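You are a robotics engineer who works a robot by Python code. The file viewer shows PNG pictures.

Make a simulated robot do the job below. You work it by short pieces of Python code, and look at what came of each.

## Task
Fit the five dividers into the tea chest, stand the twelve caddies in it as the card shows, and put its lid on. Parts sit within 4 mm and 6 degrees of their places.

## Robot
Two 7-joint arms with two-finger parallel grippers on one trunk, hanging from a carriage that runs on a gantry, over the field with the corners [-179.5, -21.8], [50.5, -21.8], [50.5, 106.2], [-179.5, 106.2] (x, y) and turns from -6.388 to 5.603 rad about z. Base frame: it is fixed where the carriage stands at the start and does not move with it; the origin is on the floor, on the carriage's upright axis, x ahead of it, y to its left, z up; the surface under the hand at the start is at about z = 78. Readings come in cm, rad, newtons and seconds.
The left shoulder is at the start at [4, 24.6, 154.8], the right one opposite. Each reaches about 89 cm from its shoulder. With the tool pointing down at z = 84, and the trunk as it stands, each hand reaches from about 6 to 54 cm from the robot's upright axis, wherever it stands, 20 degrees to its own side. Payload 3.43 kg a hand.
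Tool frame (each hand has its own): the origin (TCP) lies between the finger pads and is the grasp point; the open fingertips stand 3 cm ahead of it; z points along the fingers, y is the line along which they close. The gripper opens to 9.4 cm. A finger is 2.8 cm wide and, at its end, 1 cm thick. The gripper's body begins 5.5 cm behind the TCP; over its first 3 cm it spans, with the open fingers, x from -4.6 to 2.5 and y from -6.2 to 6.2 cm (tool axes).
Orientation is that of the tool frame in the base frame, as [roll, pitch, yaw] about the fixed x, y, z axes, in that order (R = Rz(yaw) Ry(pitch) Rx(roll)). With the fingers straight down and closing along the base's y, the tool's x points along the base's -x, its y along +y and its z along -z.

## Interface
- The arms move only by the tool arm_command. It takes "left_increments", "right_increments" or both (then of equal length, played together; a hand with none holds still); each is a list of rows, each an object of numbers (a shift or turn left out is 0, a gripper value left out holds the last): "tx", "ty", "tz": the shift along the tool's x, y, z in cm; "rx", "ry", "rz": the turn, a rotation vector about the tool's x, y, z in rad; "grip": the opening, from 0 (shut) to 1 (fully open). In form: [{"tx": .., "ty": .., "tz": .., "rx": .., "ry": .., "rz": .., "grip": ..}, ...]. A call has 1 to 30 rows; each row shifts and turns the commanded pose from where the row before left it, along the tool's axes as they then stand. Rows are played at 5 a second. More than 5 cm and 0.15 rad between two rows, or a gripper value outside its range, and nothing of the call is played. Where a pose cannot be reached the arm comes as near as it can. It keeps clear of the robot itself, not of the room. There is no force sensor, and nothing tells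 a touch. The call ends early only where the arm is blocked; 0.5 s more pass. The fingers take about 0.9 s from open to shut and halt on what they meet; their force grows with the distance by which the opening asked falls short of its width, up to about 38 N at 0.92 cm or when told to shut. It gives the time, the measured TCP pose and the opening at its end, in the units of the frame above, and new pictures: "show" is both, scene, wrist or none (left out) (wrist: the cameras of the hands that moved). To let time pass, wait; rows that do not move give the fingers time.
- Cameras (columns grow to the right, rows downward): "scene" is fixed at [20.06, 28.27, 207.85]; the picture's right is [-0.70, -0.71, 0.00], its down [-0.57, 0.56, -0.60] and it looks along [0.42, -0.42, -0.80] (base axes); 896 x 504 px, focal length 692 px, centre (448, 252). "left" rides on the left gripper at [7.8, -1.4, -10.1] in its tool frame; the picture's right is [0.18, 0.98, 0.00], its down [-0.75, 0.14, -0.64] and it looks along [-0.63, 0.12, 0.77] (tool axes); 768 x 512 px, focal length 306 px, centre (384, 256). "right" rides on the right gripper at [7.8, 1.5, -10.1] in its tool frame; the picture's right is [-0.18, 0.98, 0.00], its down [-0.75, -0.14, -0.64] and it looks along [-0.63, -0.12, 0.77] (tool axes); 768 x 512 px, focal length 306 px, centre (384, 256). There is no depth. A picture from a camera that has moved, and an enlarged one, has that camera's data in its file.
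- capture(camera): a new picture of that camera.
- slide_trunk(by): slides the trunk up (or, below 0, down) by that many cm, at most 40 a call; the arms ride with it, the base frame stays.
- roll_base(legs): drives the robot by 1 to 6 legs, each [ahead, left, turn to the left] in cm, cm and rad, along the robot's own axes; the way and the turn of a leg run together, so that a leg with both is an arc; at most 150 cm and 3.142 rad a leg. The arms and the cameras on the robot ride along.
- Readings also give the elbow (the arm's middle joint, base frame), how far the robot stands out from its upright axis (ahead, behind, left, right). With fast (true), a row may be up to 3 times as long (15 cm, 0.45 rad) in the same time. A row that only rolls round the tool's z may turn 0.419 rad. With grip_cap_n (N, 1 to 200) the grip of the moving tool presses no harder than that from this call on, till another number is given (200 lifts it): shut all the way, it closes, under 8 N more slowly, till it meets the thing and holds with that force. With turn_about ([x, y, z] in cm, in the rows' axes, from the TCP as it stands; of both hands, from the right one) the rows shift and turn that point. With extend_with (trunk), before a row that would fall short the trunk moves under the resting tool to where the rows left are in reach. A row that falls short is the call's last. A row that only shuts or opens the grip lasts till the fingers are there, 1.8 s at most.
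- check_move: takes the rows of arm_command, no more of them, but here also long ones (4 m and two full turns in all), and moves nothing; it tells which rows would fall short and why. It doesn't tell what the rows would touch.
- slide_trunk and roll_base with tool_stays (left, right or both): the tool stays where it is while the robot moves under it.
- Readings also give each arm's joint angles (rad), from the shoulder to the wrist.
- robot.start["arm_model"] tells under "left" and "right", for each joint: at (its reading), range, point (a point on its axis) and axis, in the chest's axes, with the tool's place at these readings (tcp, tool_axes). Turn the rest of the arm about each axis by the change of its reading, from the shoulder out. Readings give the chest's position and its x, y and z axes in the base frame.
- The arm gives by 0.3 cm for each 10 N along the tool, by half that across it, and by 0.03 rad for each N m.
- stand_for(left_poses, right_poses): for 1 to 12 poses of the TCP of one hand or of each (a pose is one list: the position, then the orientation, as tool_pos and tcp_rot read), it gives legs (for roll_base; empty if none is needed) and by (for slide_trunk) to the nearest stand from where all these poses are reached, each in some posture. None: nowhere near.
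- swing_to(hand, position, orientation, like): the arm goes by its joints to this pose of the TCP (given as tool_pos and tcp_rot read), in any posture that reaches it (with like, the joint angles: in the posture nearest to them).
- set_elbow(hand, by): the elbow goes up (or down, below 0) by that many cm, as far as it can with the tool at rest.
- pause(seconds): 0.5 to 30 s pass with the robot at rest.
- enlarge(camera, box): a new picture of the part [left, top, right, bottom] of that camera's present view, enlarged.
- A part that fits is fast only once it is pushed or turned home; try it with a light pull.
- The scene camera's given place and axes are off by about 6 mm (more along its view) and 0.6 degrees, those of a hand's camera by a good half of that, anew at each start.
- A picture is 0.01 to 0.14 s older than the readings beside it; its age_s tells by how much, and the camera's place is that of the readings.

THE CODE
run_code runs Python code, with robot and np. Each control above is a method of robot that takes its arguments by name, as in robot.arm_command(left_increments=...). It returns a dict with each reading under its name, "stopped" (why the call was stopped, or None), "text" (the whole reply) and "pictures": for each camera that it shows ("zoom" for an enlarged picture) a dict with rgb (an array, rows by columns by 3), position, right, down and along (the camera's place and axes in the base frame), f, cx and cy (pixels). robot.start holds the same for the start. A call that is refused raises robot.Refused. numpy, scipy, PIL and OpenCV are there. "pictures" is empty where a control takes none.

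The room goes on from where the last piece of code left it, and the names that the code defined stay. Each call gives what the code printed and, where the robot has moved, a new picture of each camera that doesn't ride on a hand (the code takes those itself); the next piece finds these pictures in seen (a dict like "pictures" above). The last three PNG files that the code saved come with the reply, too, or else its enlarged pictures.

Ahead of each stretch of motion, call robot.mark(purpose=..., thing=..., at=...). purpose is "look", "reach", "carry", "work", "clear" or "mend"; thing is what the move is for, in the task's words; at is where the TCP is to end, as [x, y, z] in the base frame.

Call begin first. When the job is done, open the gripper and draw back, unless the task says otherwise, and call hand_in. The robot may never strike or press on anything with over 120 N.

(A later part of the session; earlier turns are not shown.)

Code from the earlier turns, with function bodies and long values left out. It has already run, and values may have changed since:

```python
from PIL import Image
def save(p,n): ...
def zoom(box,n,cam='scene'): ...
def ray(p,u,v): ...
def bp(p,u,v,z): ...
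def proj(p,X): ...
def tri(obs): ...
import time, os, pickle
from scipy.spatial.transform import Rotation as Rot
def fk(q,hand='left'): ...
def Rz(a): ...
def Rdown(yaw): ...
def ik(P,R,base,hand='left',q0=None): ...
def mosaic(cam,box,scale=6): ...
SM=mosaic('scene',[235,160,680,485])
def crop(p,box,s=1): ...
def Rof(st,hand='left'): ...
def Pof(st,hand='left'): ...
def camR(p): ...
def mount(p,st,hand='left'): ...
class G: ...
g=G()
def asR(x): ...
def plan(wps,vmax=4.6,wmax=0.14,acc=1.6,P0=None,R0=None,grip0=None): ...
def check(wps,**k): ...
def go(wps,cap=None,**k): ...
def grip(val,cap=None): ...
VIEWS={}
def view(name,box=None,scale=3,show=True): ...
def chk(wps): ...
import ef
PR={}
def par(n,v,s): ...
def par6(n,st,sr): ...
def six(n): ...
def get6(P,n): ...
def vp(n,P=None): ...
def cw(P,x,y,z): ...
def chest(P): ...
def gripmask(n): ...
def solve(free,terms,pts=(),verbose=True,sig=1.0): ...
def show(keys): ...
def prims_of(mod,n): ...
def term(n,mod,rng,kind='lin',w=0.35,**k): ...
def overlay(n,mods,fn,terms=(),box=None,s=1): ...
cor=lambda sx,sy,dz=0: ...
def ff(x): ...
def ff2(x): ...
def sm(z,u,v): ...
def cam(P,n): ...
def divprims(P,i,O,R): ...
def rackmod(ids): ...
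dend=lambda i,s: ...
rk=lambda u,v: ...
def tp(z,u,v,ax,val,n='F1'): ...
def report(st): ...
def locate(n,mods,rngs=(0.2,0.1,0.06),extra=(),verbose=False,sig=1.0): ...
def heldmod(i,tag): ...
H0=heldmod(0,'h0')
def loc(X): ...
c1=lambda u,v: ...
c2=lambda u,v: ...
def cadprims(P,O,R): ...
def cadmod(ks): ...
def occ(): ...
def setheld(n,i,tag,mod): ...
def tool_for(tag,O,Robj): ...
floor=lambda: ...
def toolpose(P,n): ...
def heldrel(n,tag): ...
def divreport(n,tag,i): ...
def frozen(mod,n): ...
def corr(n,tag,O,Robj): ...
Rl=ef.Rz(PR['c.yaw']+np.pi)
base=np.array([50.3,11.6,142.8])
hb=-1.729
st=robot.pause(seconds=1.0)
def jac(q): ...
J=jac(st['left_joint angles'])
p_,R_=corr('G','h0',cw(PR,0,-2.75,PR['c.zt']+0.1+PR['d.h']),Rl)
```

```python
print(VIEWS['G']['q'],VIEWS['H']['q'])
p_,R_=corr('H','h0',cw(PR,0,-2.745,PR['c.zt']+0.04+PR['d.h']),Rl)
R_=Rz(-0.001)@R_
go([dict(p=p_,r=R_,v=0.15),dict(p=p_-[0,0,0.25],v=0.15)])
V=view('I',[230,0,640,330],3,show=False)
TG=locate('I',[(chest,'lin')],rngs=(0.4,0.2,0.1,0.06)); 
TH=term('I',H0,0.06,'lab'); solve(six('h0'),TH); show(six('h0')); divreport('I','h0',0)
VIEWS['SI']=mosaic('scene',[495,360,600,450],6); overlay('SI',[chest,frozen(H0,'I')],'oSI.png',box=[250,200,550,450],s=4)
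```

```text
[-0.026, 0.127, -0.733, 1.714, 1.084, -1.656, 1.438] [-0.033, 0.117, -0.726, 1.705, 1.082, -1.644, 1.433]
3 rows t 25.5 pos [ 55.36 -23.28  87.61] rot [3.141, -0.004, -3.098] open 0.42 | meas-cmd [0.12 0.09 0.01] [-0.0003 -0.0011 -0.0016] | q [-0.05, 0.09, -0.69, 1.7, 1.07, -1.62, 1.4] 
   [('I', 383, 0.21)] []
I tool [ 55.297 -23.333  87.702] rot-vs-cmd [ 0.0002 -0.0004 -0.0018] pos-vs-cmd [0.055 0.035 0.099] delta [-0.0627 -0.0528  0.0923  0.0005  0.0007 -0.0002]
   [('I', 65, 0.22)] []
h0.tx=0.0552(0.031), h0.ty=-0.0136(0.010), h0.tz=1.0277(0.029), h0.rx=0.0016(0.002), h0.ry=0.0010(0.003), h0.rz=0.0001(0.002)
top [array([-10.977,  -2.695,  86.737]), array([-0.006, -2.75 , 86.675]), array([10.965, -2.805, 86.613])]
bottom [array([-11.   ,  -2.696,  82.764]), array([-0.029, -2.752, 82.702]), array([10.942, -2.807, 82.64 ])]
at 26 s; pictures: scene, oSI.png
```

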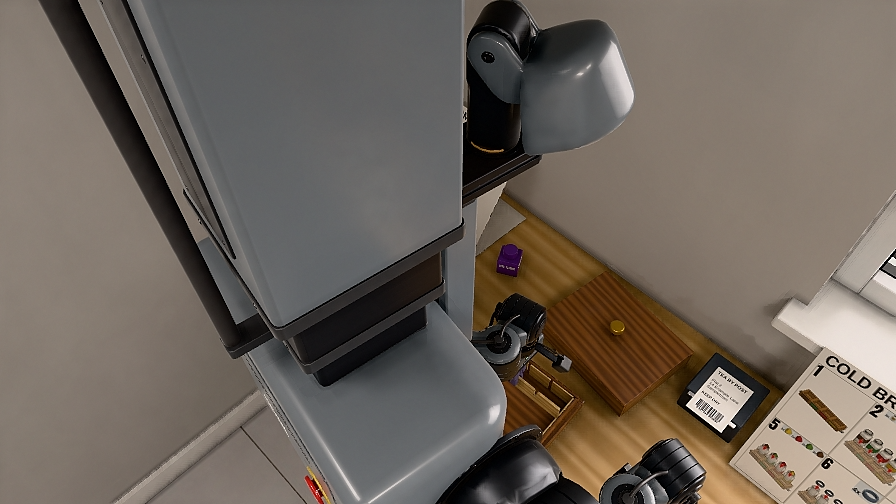

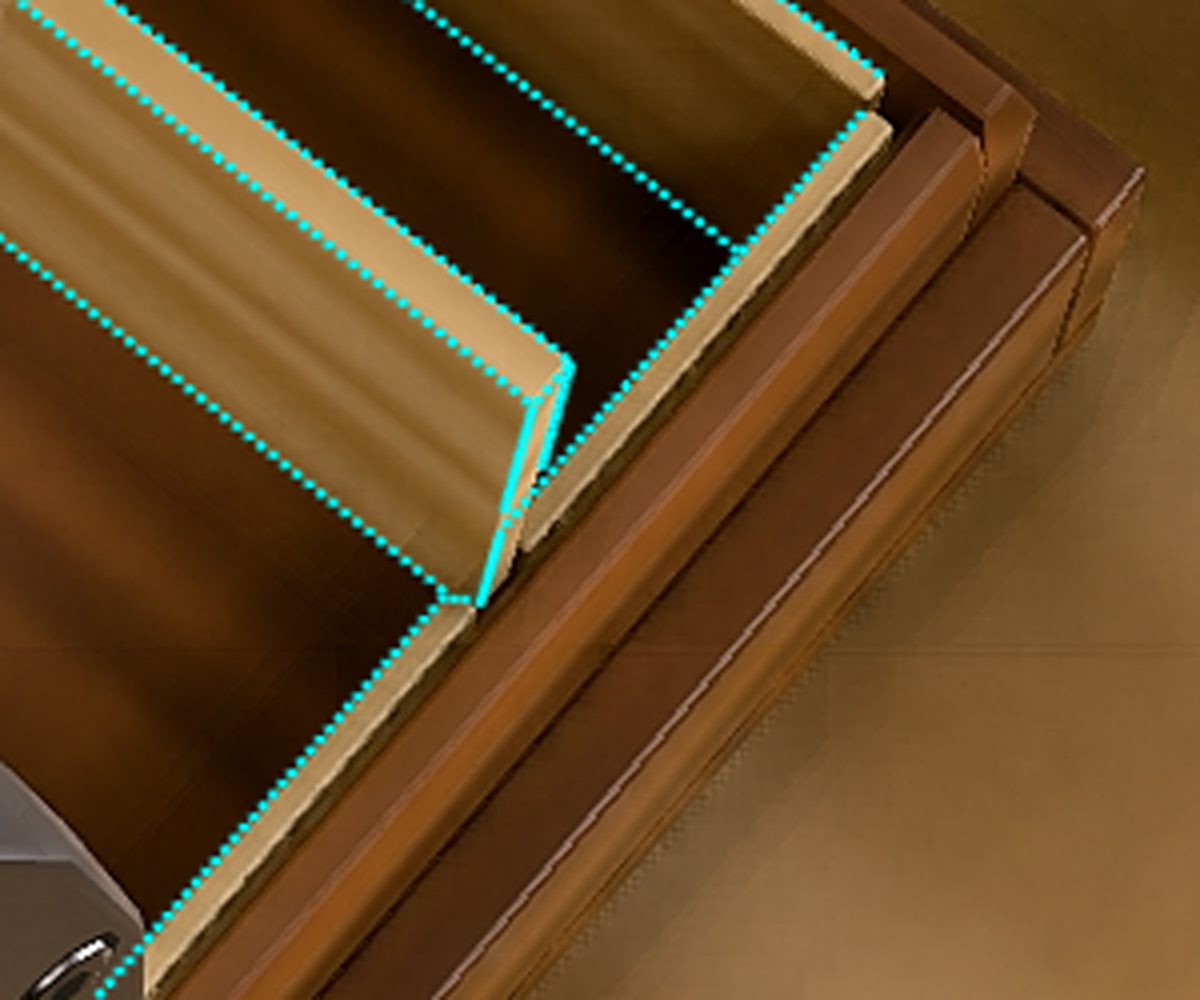

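```python
pT,RT=tool_for('h0',cw(PR,0,-2.75,floor()+PR['d.h']),Rl); print(pT)
go([dict(p=pT-[0.055,0.04,0.12+0.15],r=Rot.from_rotvec([0,0.003,0]).as_matrix()@RT,v=1.0)],acc=0.8)
V=view('J',[130,0,700,330],3,show=False)
TG=locate('J',[(chest,'lin')],rngs=(0.4,0.2,0.1,0.06)); 
TH=term('J',H0,0.06,'lab'); solve(six('h0'),TH); show(six('h0')); divreport('J','h0',0); print('floor',floor())
VIEWS['SJ']=mosaic('scene',[495,360,600,450],6); overlay('SJ',[chest,frozen(H0,'J')],'oSJ.png',box=[250,200,550,450],s=3); overlay('J',[chest,H0],'oJ.png',TG,s=0.7)
```

```text
[ 55.2975 -23.3334  84.1072]
6 rows t 27.0 pos [ 55.3  -23.37  84.11] rot [3.141, -0.002, -3.098] open 0.42 | meas-cmd [0.06 0.   0.27] [-0.0011 -0.     -0.0048] | q [-0.12, -0.04, -0.53, 1.58, 0.98, -1.46, 1.32] 
   [('J', 336, 0.19)] []
J tool [ 55.293 -23.355  84.117] rot-vs-cmd [-0.0009  0.0002 -0.0042] pos-vs-cmd [0.05  0.019 0.279] delta [-0.0075  0.0152  0.0067  0.0003  0.0003  0.0006]
   [('J', 65, 0.2)] []
h0.tx=0.0521(0.020), h0.ty=-0.0141(0.010), h0.tz=1.0272(0.029), h0.rx=0.0016(0.002), h0.ry=0.0010(0.003), h0.rz=-0.0008(0.002)
top [array([-10.977,  -2.736,  83.125]), array([-0.006, -2.772, 83.09 ]), array([10.965, -2.808, 83.054])]
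bottom [array([-10.99 ,  -2.739,  79.152]), array([-0.019, -2.775, 79.117]), array([10.952, -2.811, 79.082])]
floor 79.10675555688537
at 27 s; pictures: scene, oSJ.png, oJ.png
```

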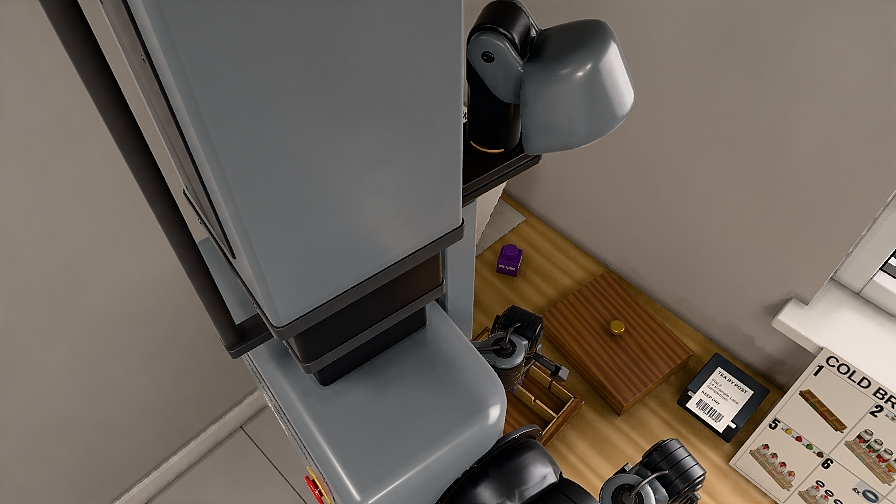

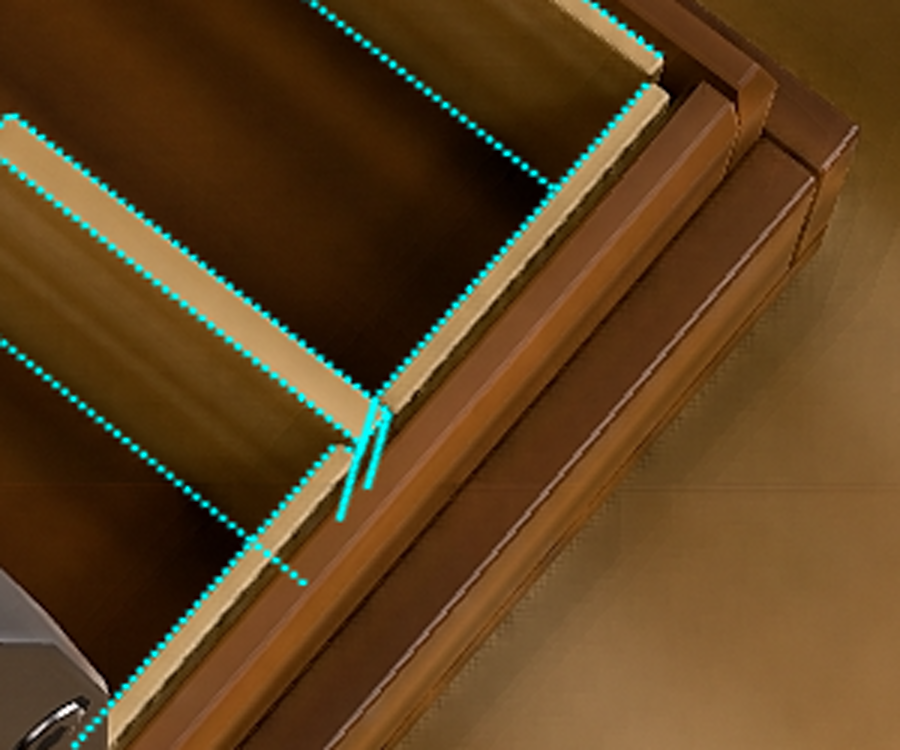

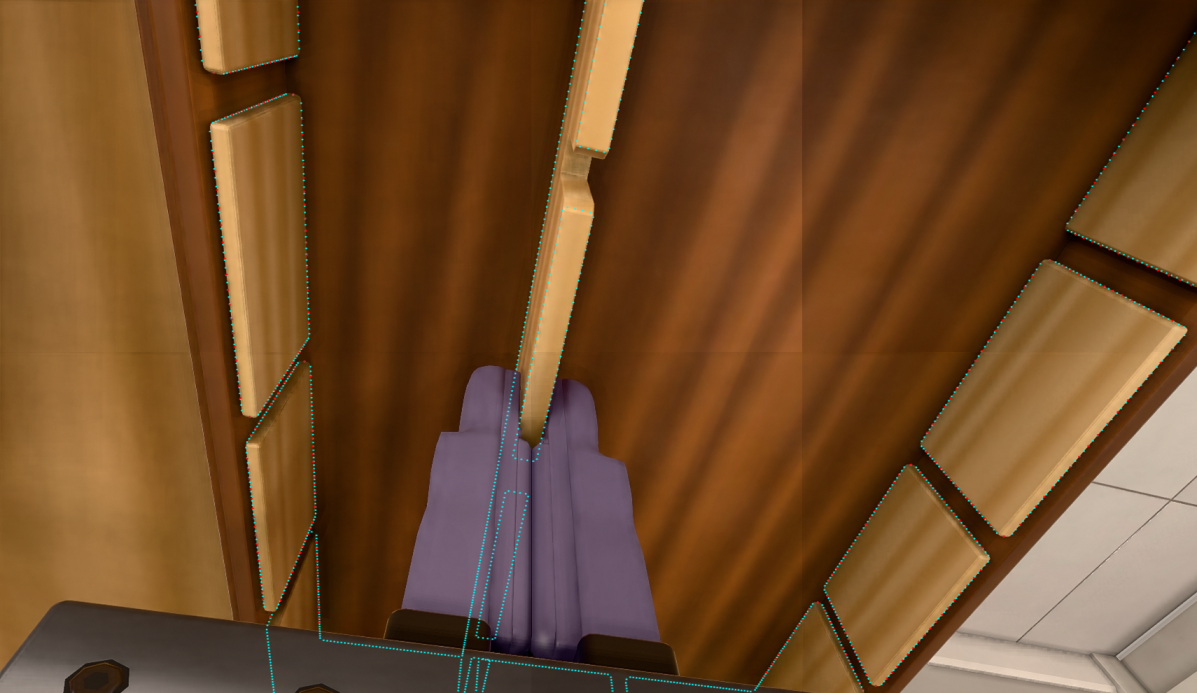

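```python
def blank(): Image.new('RGB',(8,8)).save('n.png')
def release(thing,gv,up=3.2):
    robot.mark(purpose='clear',thing=thing,at=[float(v) for v in g.P+[0,0,up]])
    rows=[{'grip':float(gv)}]; r2,Pn,Rn,Gn=plan([dict(p=g.P+[0,0,up],v=2.0)],acc=1.5,grip0=gv)
    st=robot.arm_command(left_increments=rows+r2); g.P=Pn[-1]; g.grip=gv; g.st=st; report(st)
def pickdiv(i,name):
    offr=np.array([0.08,0.13,0.08]); p=np.array([PR[f'd{i}.x'],PR[f'd{i}.y'],PR['d.zt']+1.0])
    robot.mark(purpose='reach',thing=name,at=[float(v) for v in p]); p=p-offr
    w=[dict(p=[g.P[0],g.P[1],91.5],b=3.5),dict(p=[p[0],p[1],91.5],r=np.pi,b=3.0,g=0.17),dict(p=p+[0,0,3.0],v=2.2),dict(p=p,v=1.4)]
    go(w,acc=1.4); grip(0.0)
    n=f'P{i}'; view(n,[200,0,580,330],3,show=False)
    rest=list(range(i+1,5)); H=heldmod(i,f'h{i}')
    return n,rest,H
release('long divider',0.17)
n,rest,H1=pickdiv(1,'long divider')
rm=rackmod(rest); T_=locate(n,[(rm,'lab')],rngs=(0.3,0.15,0.06))
TH=setheld(n,1,'h1',H1); overlay(n,[rm,H1],'o.png',T_+TH,s=0.8)
```

```text
t 28.4 pos [ 55.32 -23.39  87.23] rot [-3.14, -0.002, -3.094] open 1.63 | meas-cmd [ 0.08 -0.02  0.19] [-0.0033 -0.0001 -0.0008] | q [-0.06, 0.07, -0.67, 1.67, 1.08, -1.59, 1.37] 
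19 rows t 32.7 pos [105.14 -33.74  83.84] rot [3.141, 0.002, -3.14] open 1.63 | meas-cmd [-0.16 -0.01  0.06] [ 0.0006 -0.002   0.0016] | q [0.35, 0.2, 0.86, 1.0, 0.66, -1.34, 0.22] 
t 33.4 pos [105.13 -33.71  83.82] rot [3.141, 0.002, -3.14] open 0.41 | meas-cmd [-0.17  0.02  0.04] [ 0.0006 -0.002   0.0016] | q [0.35, 0.2, 0.86, 1.0, 0.66, -1.34, 0.22] 
   [('P1', 297, 0.26)] []
P1 tool [105.179 -33.661  83.873] rot-vs-cmd [ 0.001  -0.0018  0.0012] pos-vs-cmd [-0.121  0.07   0.094] delta [ 0.0488  0.0493  0.053   0.0004  0.0002 -0.0003]
from rack: [-0.1994  0.0589  1.0141] [0.001  0.0018 0.0011]
h1.tx=-0.1931(0.019), h1.ty=-0.0069(0.010), h1.tz=1.0182(0.029), h1.rx=-0.0015(0.002), h1.ry=0.0017(0.003), h1.rz=0.0006(0.002)
at 33 s; pictures: scene, o.png
```

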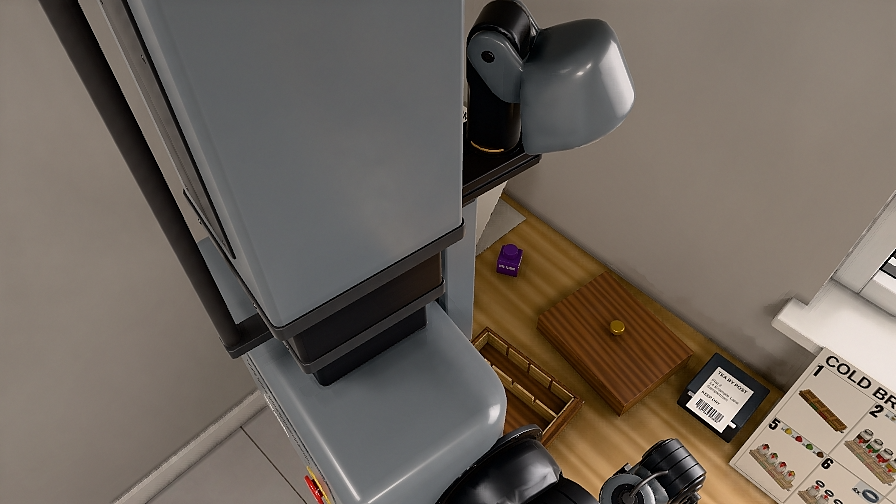

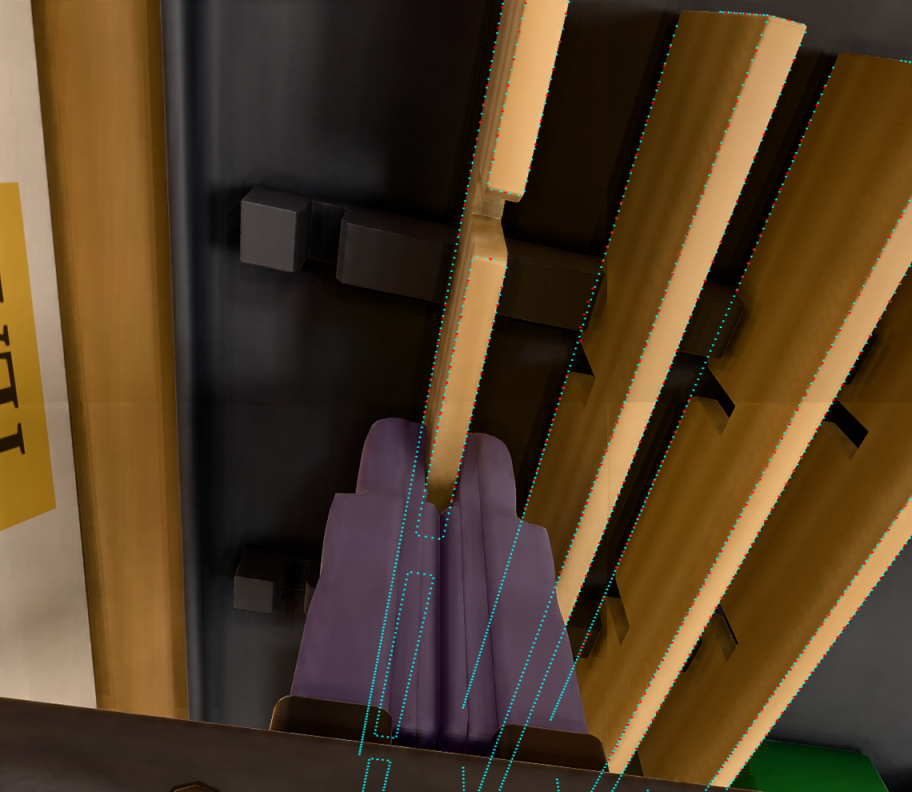

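```python
SLOT={0:(0,-2.75,0),1:(0,2.75,0),2:(-5.5,0,np.pi/2),3:(0,0,np.pi/2),4:(5.5,0,np.pi/2)}
g.seated=[0]
def seatedprims(P,ids=None):
    return sum([divprims(P,i,cw(P,SLOT[i][0],SLOT[i][1],P['c.zt']-P['c.hl']+P['d.h']),ef.Rz(P['c.yaw']+SLOT[i][2])) for i in (g.seated if ids is None else ids)],[])
def slotpose(i,dz):
    x,y,a=SLOT[i]; return cw(PR,x,y,PR['c.zt']+dz+PR['d.h']),ef.Rz(PR['c.yaw']+(np.pi if i<2 else np.pi/2))
def locchest(n,heldm=None,occ=(),rngs=(0.4,0.2,0.1,0.06)):
    cam(PR,n)
    for rng in rngs:
        oc=[dict(p,grow=0.08) for p in seatedprims(PR)+(prims_of(heldm,n) if heldm else [])+list(occ)]
        T=term(n,chest,rng,'lin',occ=oc); solve(six(n),T,verbose=rng==rngs[-1])
    p,R=toolpose(PR,n); print(n,'tool',np.round(p,3),'pos-vs-cmd',np.round(p-VIEWS[n]['cP'],3),'rot-vs-cmd',np.round(Rot.from_matrix(R@VIEWS[n]['cR'].T).as_rotvec(),4),'vs reading',np.round([PR[k] for k in six(n)],3))
    return T
g.k=0
def lookdiv(i,H,pic=True,box=[130,0,640,330]):
    g.k+=1; n=f'V{g.k}'; view(n,box,3,show=False); T=locchest(n,H)
    TH=term(n,H,0.06,'lab'); solve(six(f'h{i}'),TH,verbose=False); show(six(f'h{i}')); divreport(n,f'h{i}',i)
    if pic: overlay(n,[chest,H],'o.png',T+TH,s=0.7)
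    else: blank()
    return n
def carrydiv(i,name,offc,offr,dz=0.45):
    pT,RT=tool_for(f'h{i}',*slotpose(i,dz)); RT=ef.rv(-np.array(offr))@RT
    robot.mark(purpose='carry',thing=name,at=[float(pT[0]),float(pT[1]),84.1]); p=pT-offc
    w=[dict(p=g.P+[0,0,2.0],v=1.5),dict(p=[g.P[0],g.P[1],93],b=3.5),dict(p=[p[0],p[1],93],r=RT,b=3.0),dict(p=p+[0,0,1.0],v=1.6),dict(p=p,v=0.6)]
    go(w,acc=1.3)
carrydiv(1,'long divider',np.array([0.045,0.0,0.12]),[0,-0.003,-0.002])
n=lookdiv(1,H1)
```

```text
21 rows t 37.9 pos [ 54.63 -17.72  88.35] rot [-3.14, 0.002, -3.094] open 0.42 | meas-cmd [-0.11  0.14  0.05] [-0.     -0.0033 -0.0033] | q [-0.11, 0.22, -0.86, 1.84, 1.02, -1.63, 1.64] 
   [('V1', 359, 0.12)] []
V1 tool [ 54.733 -17.763  88.453] pos-vs-cmd [-0.006  0.093  0.153] rot-vs-cmd [-0.0004 -0.0032 -0.0016] vs reading [ 0.103 -0.043  0.103 -0.     0.     0.002]
h1.tx=-0.1945(0.024), h1.ty=-0.0082(0.011), h1.tz=1.0138(0.029), h1.rx=0.0014(0.002), h1.ry=0.0019(0.003), h1.rz=0.0004(0.002)
top [array([-11.016,   2.837,  87.44 ]), array([-0.045,  2.843, 87.44 ]), array([10.927,  2.849, 87.439])]
bottom [array([-11.016,   2.824,  83.467]), array([-0.045,  2.83 , 83.467]), array([10.927,  2.836, 83.466])]
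at 38 s; pictures: scene, o.png
```

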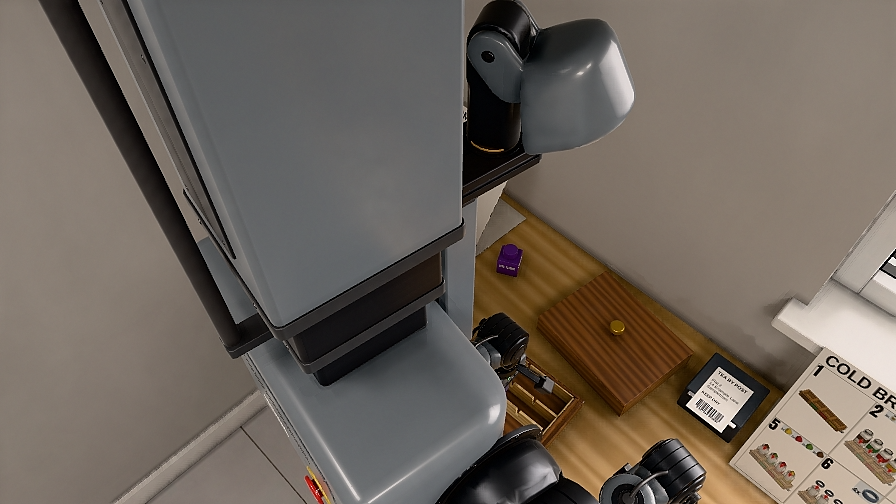

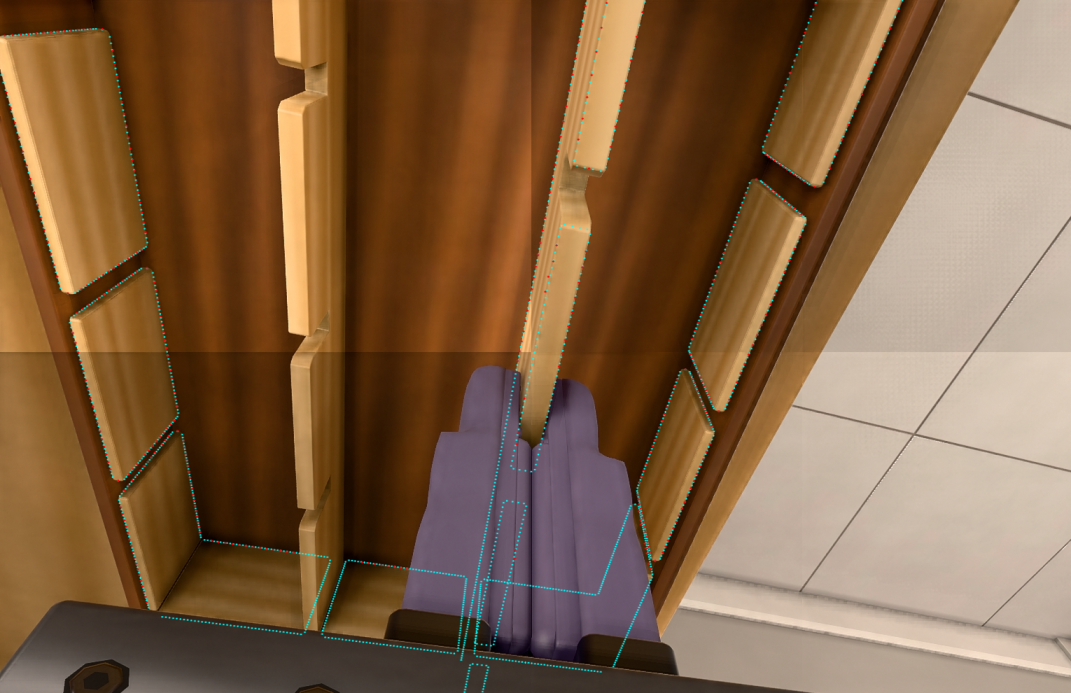

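```python
def enter(n,i,gain=0.85,depth=0.3):
    V=VIEWS[n]; p_,R_=corr(n,f'h{i}',*slotpose(i,0.12)); d=p_-V['cP']; d[:2]*=gain; p_=V['cP']+d
    R_=ef.rv(Rot.from_matrix(R_@V['cR'].T).as_rotvec()*0.7)@V['cR']
    go([dict(p=p_,r=R_,v=0.25),dict(p=p_-[0,0,0.12+depth],v=0.25)])
enter(n,1); n=lookdiv(1,H1,pic=False)
```

```text
4 rows t 39.0 pos [ 54.65 -17.87  87.66] rot [-3.14, 0.002, -3.094] open 0.42 | meas-cmd [-0.13  0.07  0.15] [-0.0024 -0.0034 -0.0029] | q [-0.13, 0.18, -0.82, 1.81, 1.01, -1.6, 1.61] 
   [('V2', 353, 0.13)] []
V2 tool [ 54.733 -17.89   87.653] pos-vs-cmd [-0.047  0.046  0.14 ] rot-vs-cmd [-0.0026 -0.0033 -0.0014] vs reading [ 0.083 -0.02  -0.007 -0.     0.     0.002]
h1.tx=-0.1944(0.024), h1.ty=-0.0086(0.011), h1.tz=1.0138(0.029), h1.rx=0.0014(0.002), h1.ry=0.0019(0.003), h1.rz=0.0005(0.002)
top [array([-11.022,   2.712,  86.64 ]), array([-0.051,  2.716, 86.639]), array([10.92 ,  2.72 , 86.639])]
bottom [array([-11.022,   2.7  ,  82.667]), array([-0.051,  2.703, 82.666]), array([10.92 ,  2.707, 82.666])]
at 39 s; pictures: scene, n.png
```

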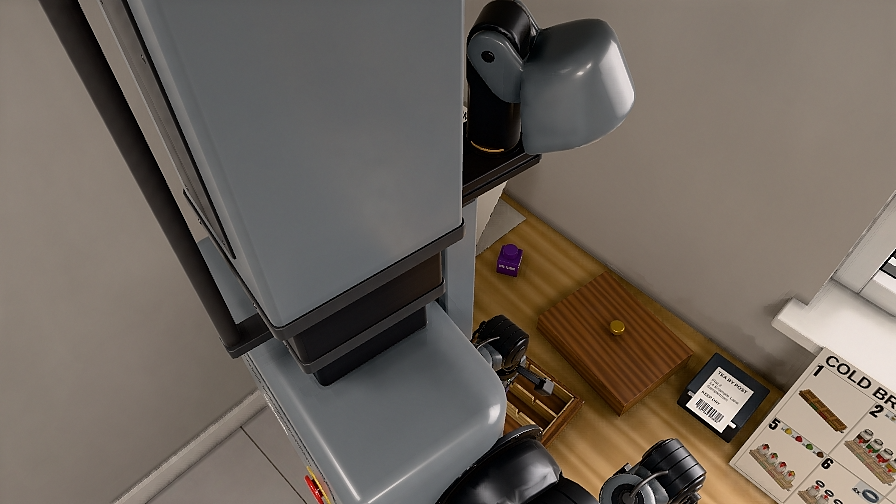

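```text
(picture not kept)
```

```python
def home(n,i,press=0.14):
    V=VIEWS[n]; p_,R_=corr(n,f'h{i}',*slotpose(i,-PR['c.hl'])); d=p_-V['cP']; d[:2]*=0.7; p_=V['cP']+d
    go([dict(p=p_-[0,0,press],v=1.0)],acc=0.8)
home(n,1); n=lookdiv(1,H1,pic=True); print(floor())
```

```text
5 rows t 40.3 pos [ 54.89 -17.92  84.06] rot [-3.14, 0.001, -3.094] open 0.42 | meas-cmd [ 0.08 -0.01  0.25] [-0.0024 -0.0024 -0.0029] | q [-0.22, 0.05, -0.66, 1.7, 0.92, -1.45, 1.51] 
   [('V3', 268, 0.17)] []
V3 tool [ 54.809 -17.892  84.078] pos-vs-cmd [-0.006  0.021  0.265] rot-vs-cmd [-0.0025 -0.0023 -0.0018] vs reading [-0.081  0.028  0.018 -0.     0.     0.001]
h1.tx=-0.1980(0.019), h1.ty=-0.0073(0.010), h1.tz=1.0137(0.029), h1.rx=0.0004(0.002), h1.ry=0.0019(0.003), h1.rz=0.0005(0.002)
top [array([-10.943,   2.712,  83.075]), array([ 0.028,  2.712, 83.064]), array([10.999,  2.712, 83.053])]
bottom [array([-10.947,   2.704,  79.102]), array([ 0.024,  2.704, 79.091]), array([10.995,  2.704, 79.08 ])]
79.10675555688537
at 40 s; pictures: scene, o.png
```

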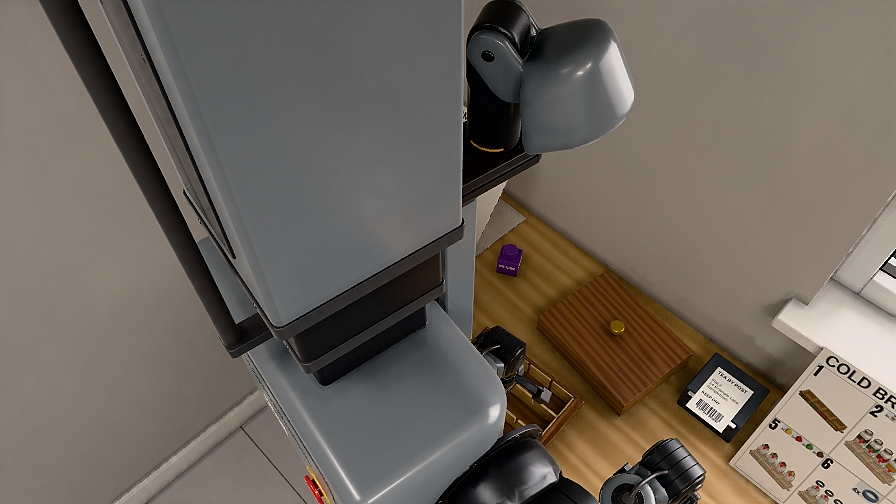

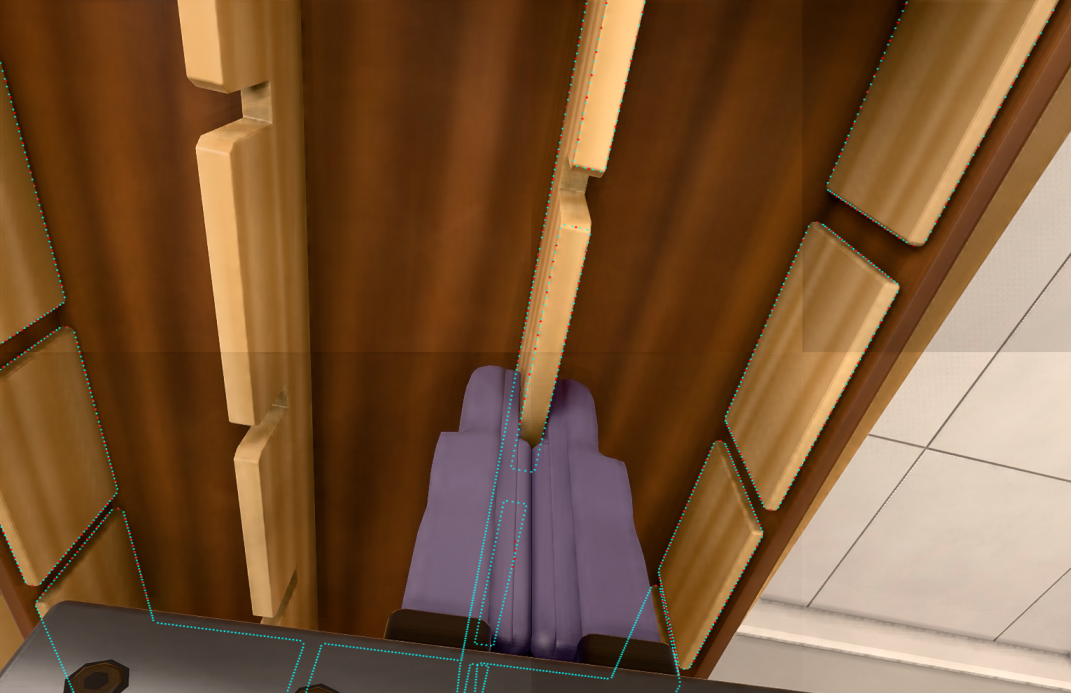

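```python
release('long divider',0.17); g.seated=[0,1]
def pickdiv(i,name):
    offr=np.array([-0.03,0.1,0.08]); p=np.array([PR[f'd{i}.x'],PR[f'd{i}.y'],PR['d.zt']+1.0])
    robot.mark(purpose='reach',thing=name,at=[float(v) for v in p]); p=p-offr
    w=[dict(p=[g.P[0],g.P[1],91.5],b=3.5),dict(p=[p[0],p[1],91.5],r=np.pi,b=3.0,g=0.17),dict(p=p+[0,0,3.0],v=2.2),dict(p=p,v=1.4)]
    go(w,acc=1.4); grip(0.0)
    n=f'P{i}'; view(n,[260,0,768,330],3,show=False)
    rest=list(range(i+1,5)); H=heldmod(i,f'h{i}'); cam(PR,n)
    km=cadmod(['ceylon','sencha','white','chai']); rm=rackmod(rest)
    for rng in (0.3,0.15,0.08):
        T_=(term(n,rm,rng,'lab',occ=km(PR)) if rest else [])+term(n,km,rng,'lab',occ=rackmod(list(range(i,5)))(PR),w=0.15); solve(six(n),T_,verbose=rng==0.08)
    p,R=toolpose(PR,n); print(n,'tool',np.round(p,3),'pos-vs-cmd',np.round(p-VIEWS[n]['cP'],3),'vs reading',np.round([PR[k] for k in six(n)],3))
    TH=setheld(n,i,f'h{i}',H); overlay(n,([rm] if rest else [])+[km,H],'o.png',T_+TH,s=0.8)
    return H
H2=pickdiv(2,'short divider')
def carryplan(i,offc,offr,dz=0.55):
    pT,RT=tool_for(f'h{i}',*slotpose(i,dz)); RT=ef.rv(-np.array(offr))@RT; p=pT-offc
    return pT,[dict(p=g.P+[0,0,2.0],v=1.5),dict(p=[g.P[0],g.P[1],93],b=3.5),dict(p=[p[0],p[1],93],r=RT,b=3.0),dict(p=p+[0,0,1.0],v=1.6),dict(p=p,v=0.6)]
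pT,w=carryplan(2,np.array([0.0,0.05,0.14]),[0,-0.002,0]); check(w+[dict(p=pT-[0,0,4.5])],acc=1.3)
```

```text
t 42.0 pos [ 54.83 -17.89  87.12] rot [-3.138, 0.001, -3.094] open 1.61 | meas-cmd [0.02 0.02 0.11] [-0.0044 -0.0025 -0.0029] | q [-0.15, 0.16, -0.79, 1.8, 1.01, -1.58, 1.57] 
19 rows t 46.2 pos [105.49 -31.1   83.82] rot [-3.138, 0.0, 3.139] open 1.61 | meas-cmd [ 0.08 -0.1   0.04] [-0.0036  0.     -0.0026] | q [0.29, 0.17, 0.89, 1.11, 0.66, -1.38, 0.18] 
t 46.9 pos [105.5  -31.05  83.81] rot [-3.138, 0.0, 3.139] open 0.38 | meas-cmd [ 0.09 -0.05  0.03] [-0.0036  0.     -0.0026] | q [0.29, 0.17, 0.89, 1.11, 0.66, -1.38, 0.18] 
   [('P2', 258, 0.26), ('P2', 145, 1.13)] []
P2 tool [105.425 -30.924  83.872] pos-vs-cmd [0.016 0.078 0.092] vs reading [-0.075  0.126  0.062  0.    -0.     0.   ]
from rack: [0.0457 0.0247 1.0121] [-0.0032  0.0001 -0.0025]
h2.tx=0.0457(0.050), h2.ty=-0.0061(0.009), h2.tz=1.0108(0.029), h2.rx=0.0018(0.002), h2.ry=0.0002(0.003), h2.rz=-0.0002(0.002)
25 rows
every row is in reach
at 47 s; pictures: scene, o.png
```

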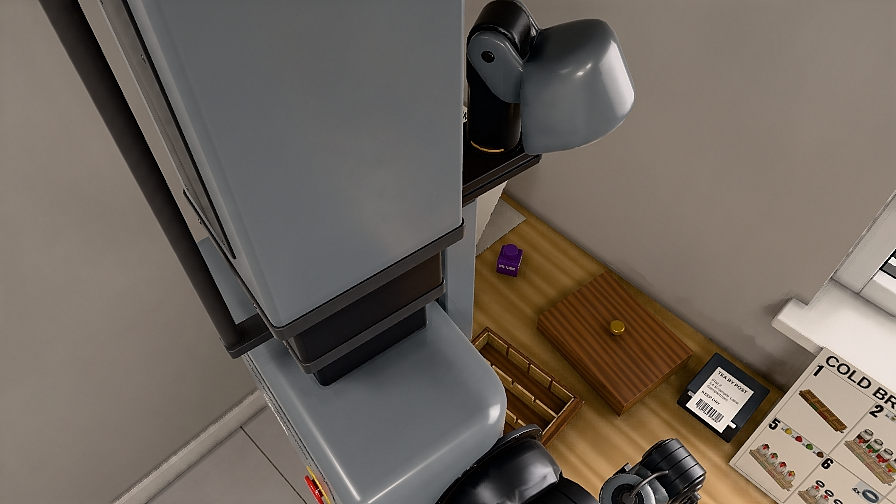

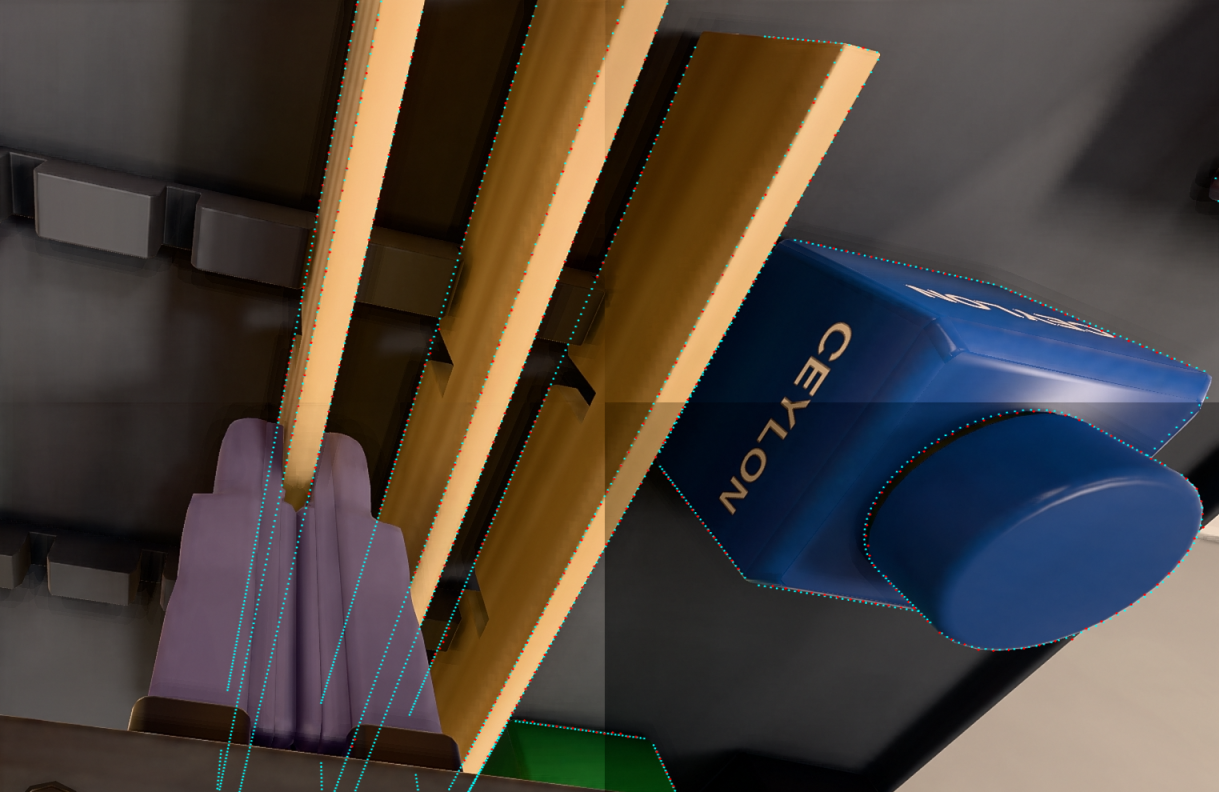

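```python
robot.mark(purpose='carry',thing='short divider',at=[float(pT[0]),float(pT[1]),84.1])
go(w,acc=1.3)
n=lookdiv(2,H2,box=[130,0,768,330])
VIEWS['SK']=mosaic('scene',[485,345,600,450],6); overlay('SK',[chest,frozen(H2,n)],'oS.png',s=1.6)
```

```text
22 rows t 51.7 pos [ 49.71 -21.05  88.35] rot [3.139, -0.001, 1.622] open 0.38 | meas-cmd [ 0.09 -0.09 -0.02] [ 0.0012 -0.0027  0.0031] | q [-0.07, 0.1, -0.75, 1.73, 0.48, -1.63, 0.48] 
   [('V4', 372, 0.12)] []
V4 tool [ 49.624 -20.974  88.389] pos-vs-cmd [-0.    -0.012  0.016] rot-vs-cmd [ 0.0016 -0.0032  0.0025] vs reading [-0.086  0.076  0.039  0.    -0.    -0.001]
h2.tx=0.0456(0.050), h2.ty=-0.0107(0.011), h2.tz=1.0119(0.030), h2.rx=0.0013(0.002), h2.ry=0.0002(0.003), h2.rz=0.0001(0.002)
top [array([-5.525,  8.173, 87.39 ]), array([-5.507, -0.06 , 87.377]), array([-5.488, -8.294, 87.364])]
bottom [array([-5.518,  8.18 , 83.417]), array([-5.499, -0.054, 83.404]), array([-5.481, -8.287, 83.391])]
at 52 s; pictures: scene, o.png, oS.png
```

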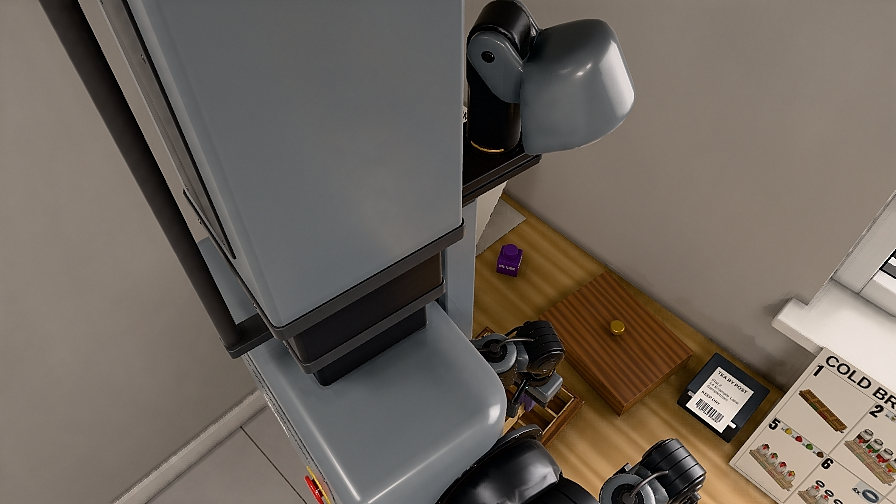

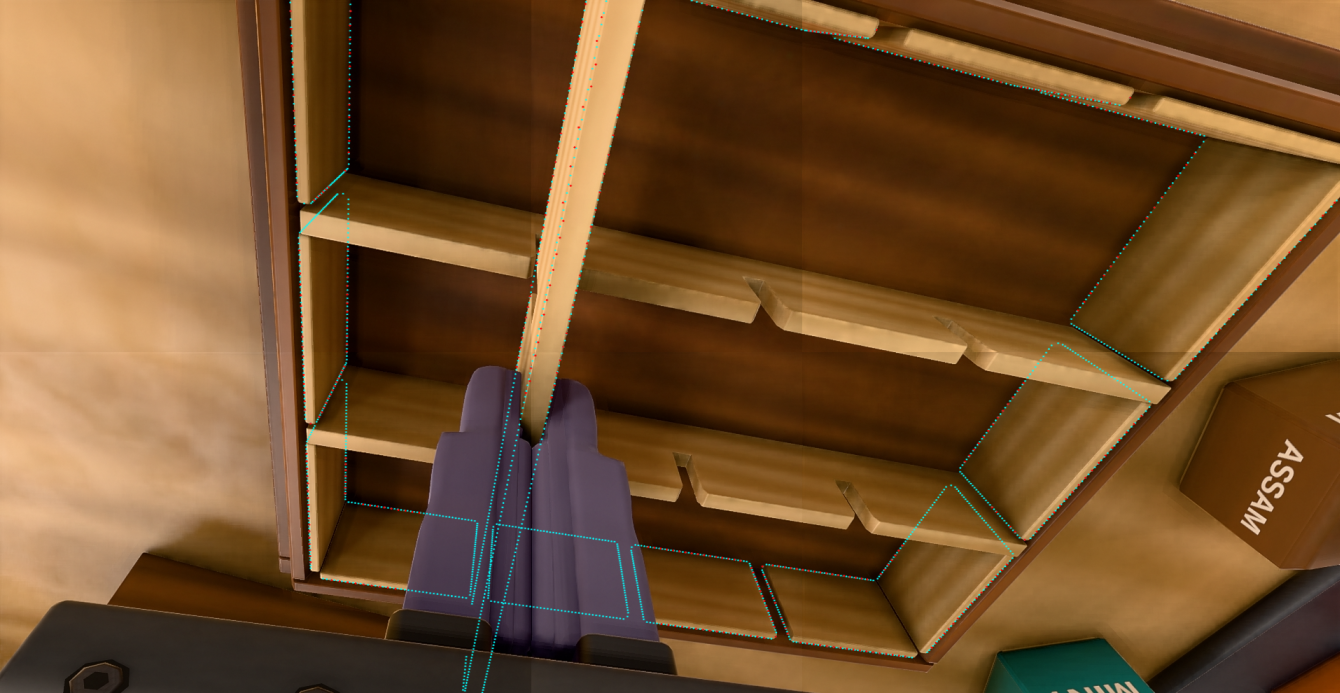

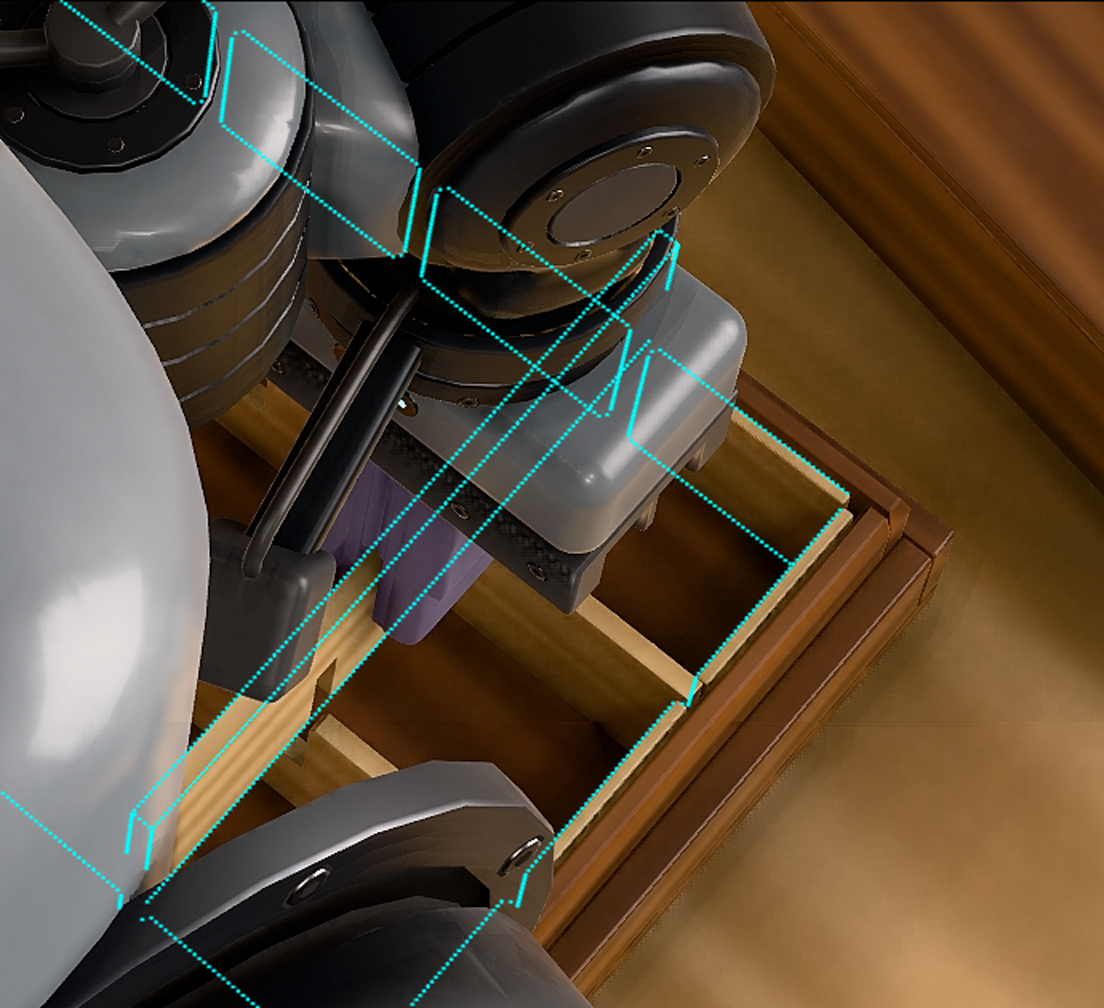

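```python
def bottoms(n,i):
    O,R=heldrel(n,f'h{i}'); L=PR['d.L'] if i<2 else PR['d.S']; return [(O+R@[s*L/2,0,-PR['d.h']])[2] for s in(1,-1)]
enter(n,2); n=lookdiv(2,H2,pic=False,box=[130,0,640,330])
if max(bottoms(n,2))<PR['c.zt']-0.15:
    home(n,2); n=lookdiv(2,H2,pic=True,box=[130,0,640,330]); print(floor())
```

```text
4 rows t 52.9 pos [ 49.62 -20.88  87.67] rot [3.139, -0.001, 1.622] open 0.38 | meas-cmd [-0.01  0.03  0.02] [ 0.0024 -0.0039  0.0046] | q [-0.07, 0.09, -0.74, 1.72, 0.48, -1.61, 0.47] 
   [('V5', 307, 0.12)] []
V5 tool [ 49.639 -20.909  87.756] pos-vs-cmd [0.01  0.    0.109] rot-vs-cmd [ 0.0024 -0.0046  0.0041] vs reading [ 0.019 -0.029  0.086  0.    -0.001 -0.   ]
h2.tx=0.0457(0.050), h2.ty=-0.0097(0.011), h2.tz=1.0118(0.030), h2.rx=0.0014(0.002), h2.ry=0.0002(0.003), h2.rz=0.0001(0.002)
top [array([-5.506,  8.237, 86.754]), array([-5.487,  0.004, 86.744]), array([-5.468, -8.23 , 86.734])]
bottom [array([-5.499,  8.242, 82.782]), array([-5.48 ,  0.009, 82.772]), array([-5.461, -8.225, 82.762])]
6 rows t 54.4 pos [ 49.69 -20.74  84.08] rot [-3.139, 0.001, 1.62] open 0.38 | meas-cmd [0.07 0.17 0.24] [0.0001 0.0011 0.0026] | q [-0.1, 0.04, -0.68, 1.61, 0.45, -1.49, 0.44] 
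   [('V6', 184, 0.13)] []
V6 tool [ 49.605 -20.878  84.085] pos-vs-cmd [-0.017  0.033  0.242] rot-vs-cmd [0.0003 0.0011 0.0025] vs reading [-0.085 -0.138  0.005  0.    -0.    -0.   ]
h2.tx=0.0457(0.050), h2.ty=-0.0091(0.010), h2.tz=1.0118(0.029), h2.rx=0.0006(0.002), h2.ry=0.0003(0.003), h2.rz=0.0010(0.002)
top [array([-5.523,  8.268, 83.068]), array([-5.525,  0.034, 83.073]), array([-5.527, -8.199, 83.078])]
bottom [array([-5.535,  8.265, 79.095]), array([-5.537,  0.032, 79.1  ]), array([-5.539, -8.202, 79.105])]
79.10675555688537
at 54 s; pictures: scene, n.png, o.png
```

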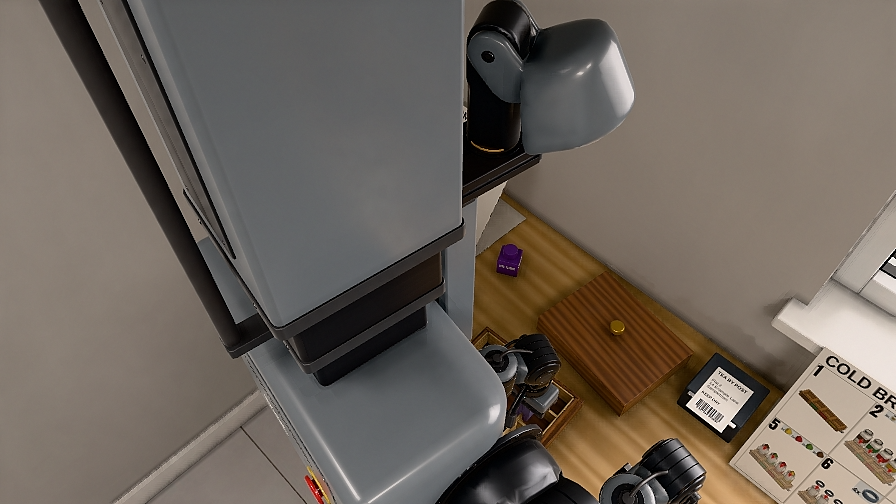

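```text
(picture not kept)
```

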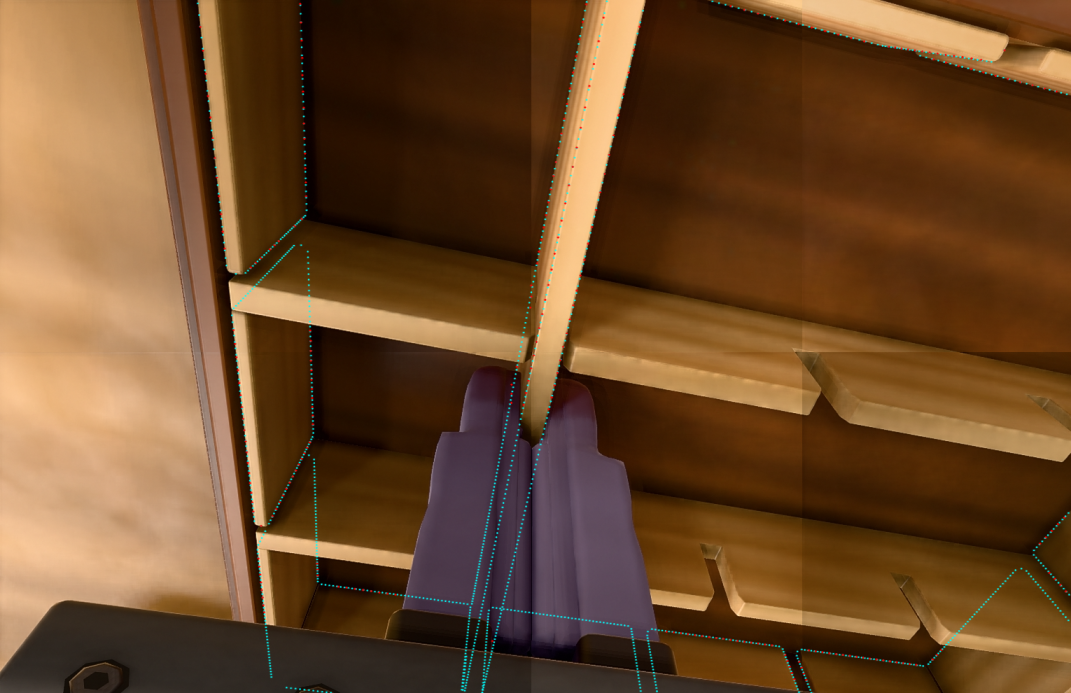

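```python
release('short divider',0.17); g.seated=[0,1,2]
H3=pickdiv(3,'short divider'); os.rename('o.png','op.png')
pT,w=carryplan(3,np.array([0.0,0.0,0.08]),[0.001,-0.002,0.002]); check(w+[dict(p=pT-[0,0,4.5])],acc=1.3)
Image.open('op.png').save('op2.png')
```

```text
t 55.7 pos [ 49.72 -20.88  87.26] rot [-3.138, 0.003, 1.62] open 1.58 | meas-cmd [0.1  0.03 0.22] [-0.0019  0.002   0.0026] | q [-0.08, 0.08, -0.72, 1.7, 0.47, -1.58, 0.46] 
20 rows t 60.1 pos [105.46 -28.22  83.89] rot [-3.141, -0.004, 3.136] open 1.58 | meas-cmd [0.04 0.08 0.11] [-0.0006  0.004  -0.0056] | q [0.24, 0.13, 0.92, 1.19, 0.69, -1.41, 0.12] 
t 60.8 pos [105.46 -28.22  83.88] rot [-3.141, -0.004, 3.138] open 0.37 | meas-cmd [0.04 0.08 0.1 ] [-0.0006  0.004  -0.0036] | q [0.24, 0.13, 0.92, 1.19, 0.69, -1.41, 0.12] 
   [('P3', 100, 0.22), ('P3', 171, 0.73)] []
P3 tool [105.396 -28.222  83.952] pos-vs-cmd [-0.023  0.083  0.173] vs reading [-0.064 -0.002  0.072  0.     0.    -0.   ]
from rack: [0.003  0.0171 1.0931] [-0.0002 -0.0041 -0.0037]
h3.tx=0.0030(0.050), h3.ty=-0.0064(0.010), h3.tz=1.0908(0.029), h3.rx=0.0029(0.002), h3.ry=-0.0040(0.003), h3.rz=-0.0001(0.002)
23 rows
every row is in reach
at 61 s; pictures: scene, op.png, op2.png
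```

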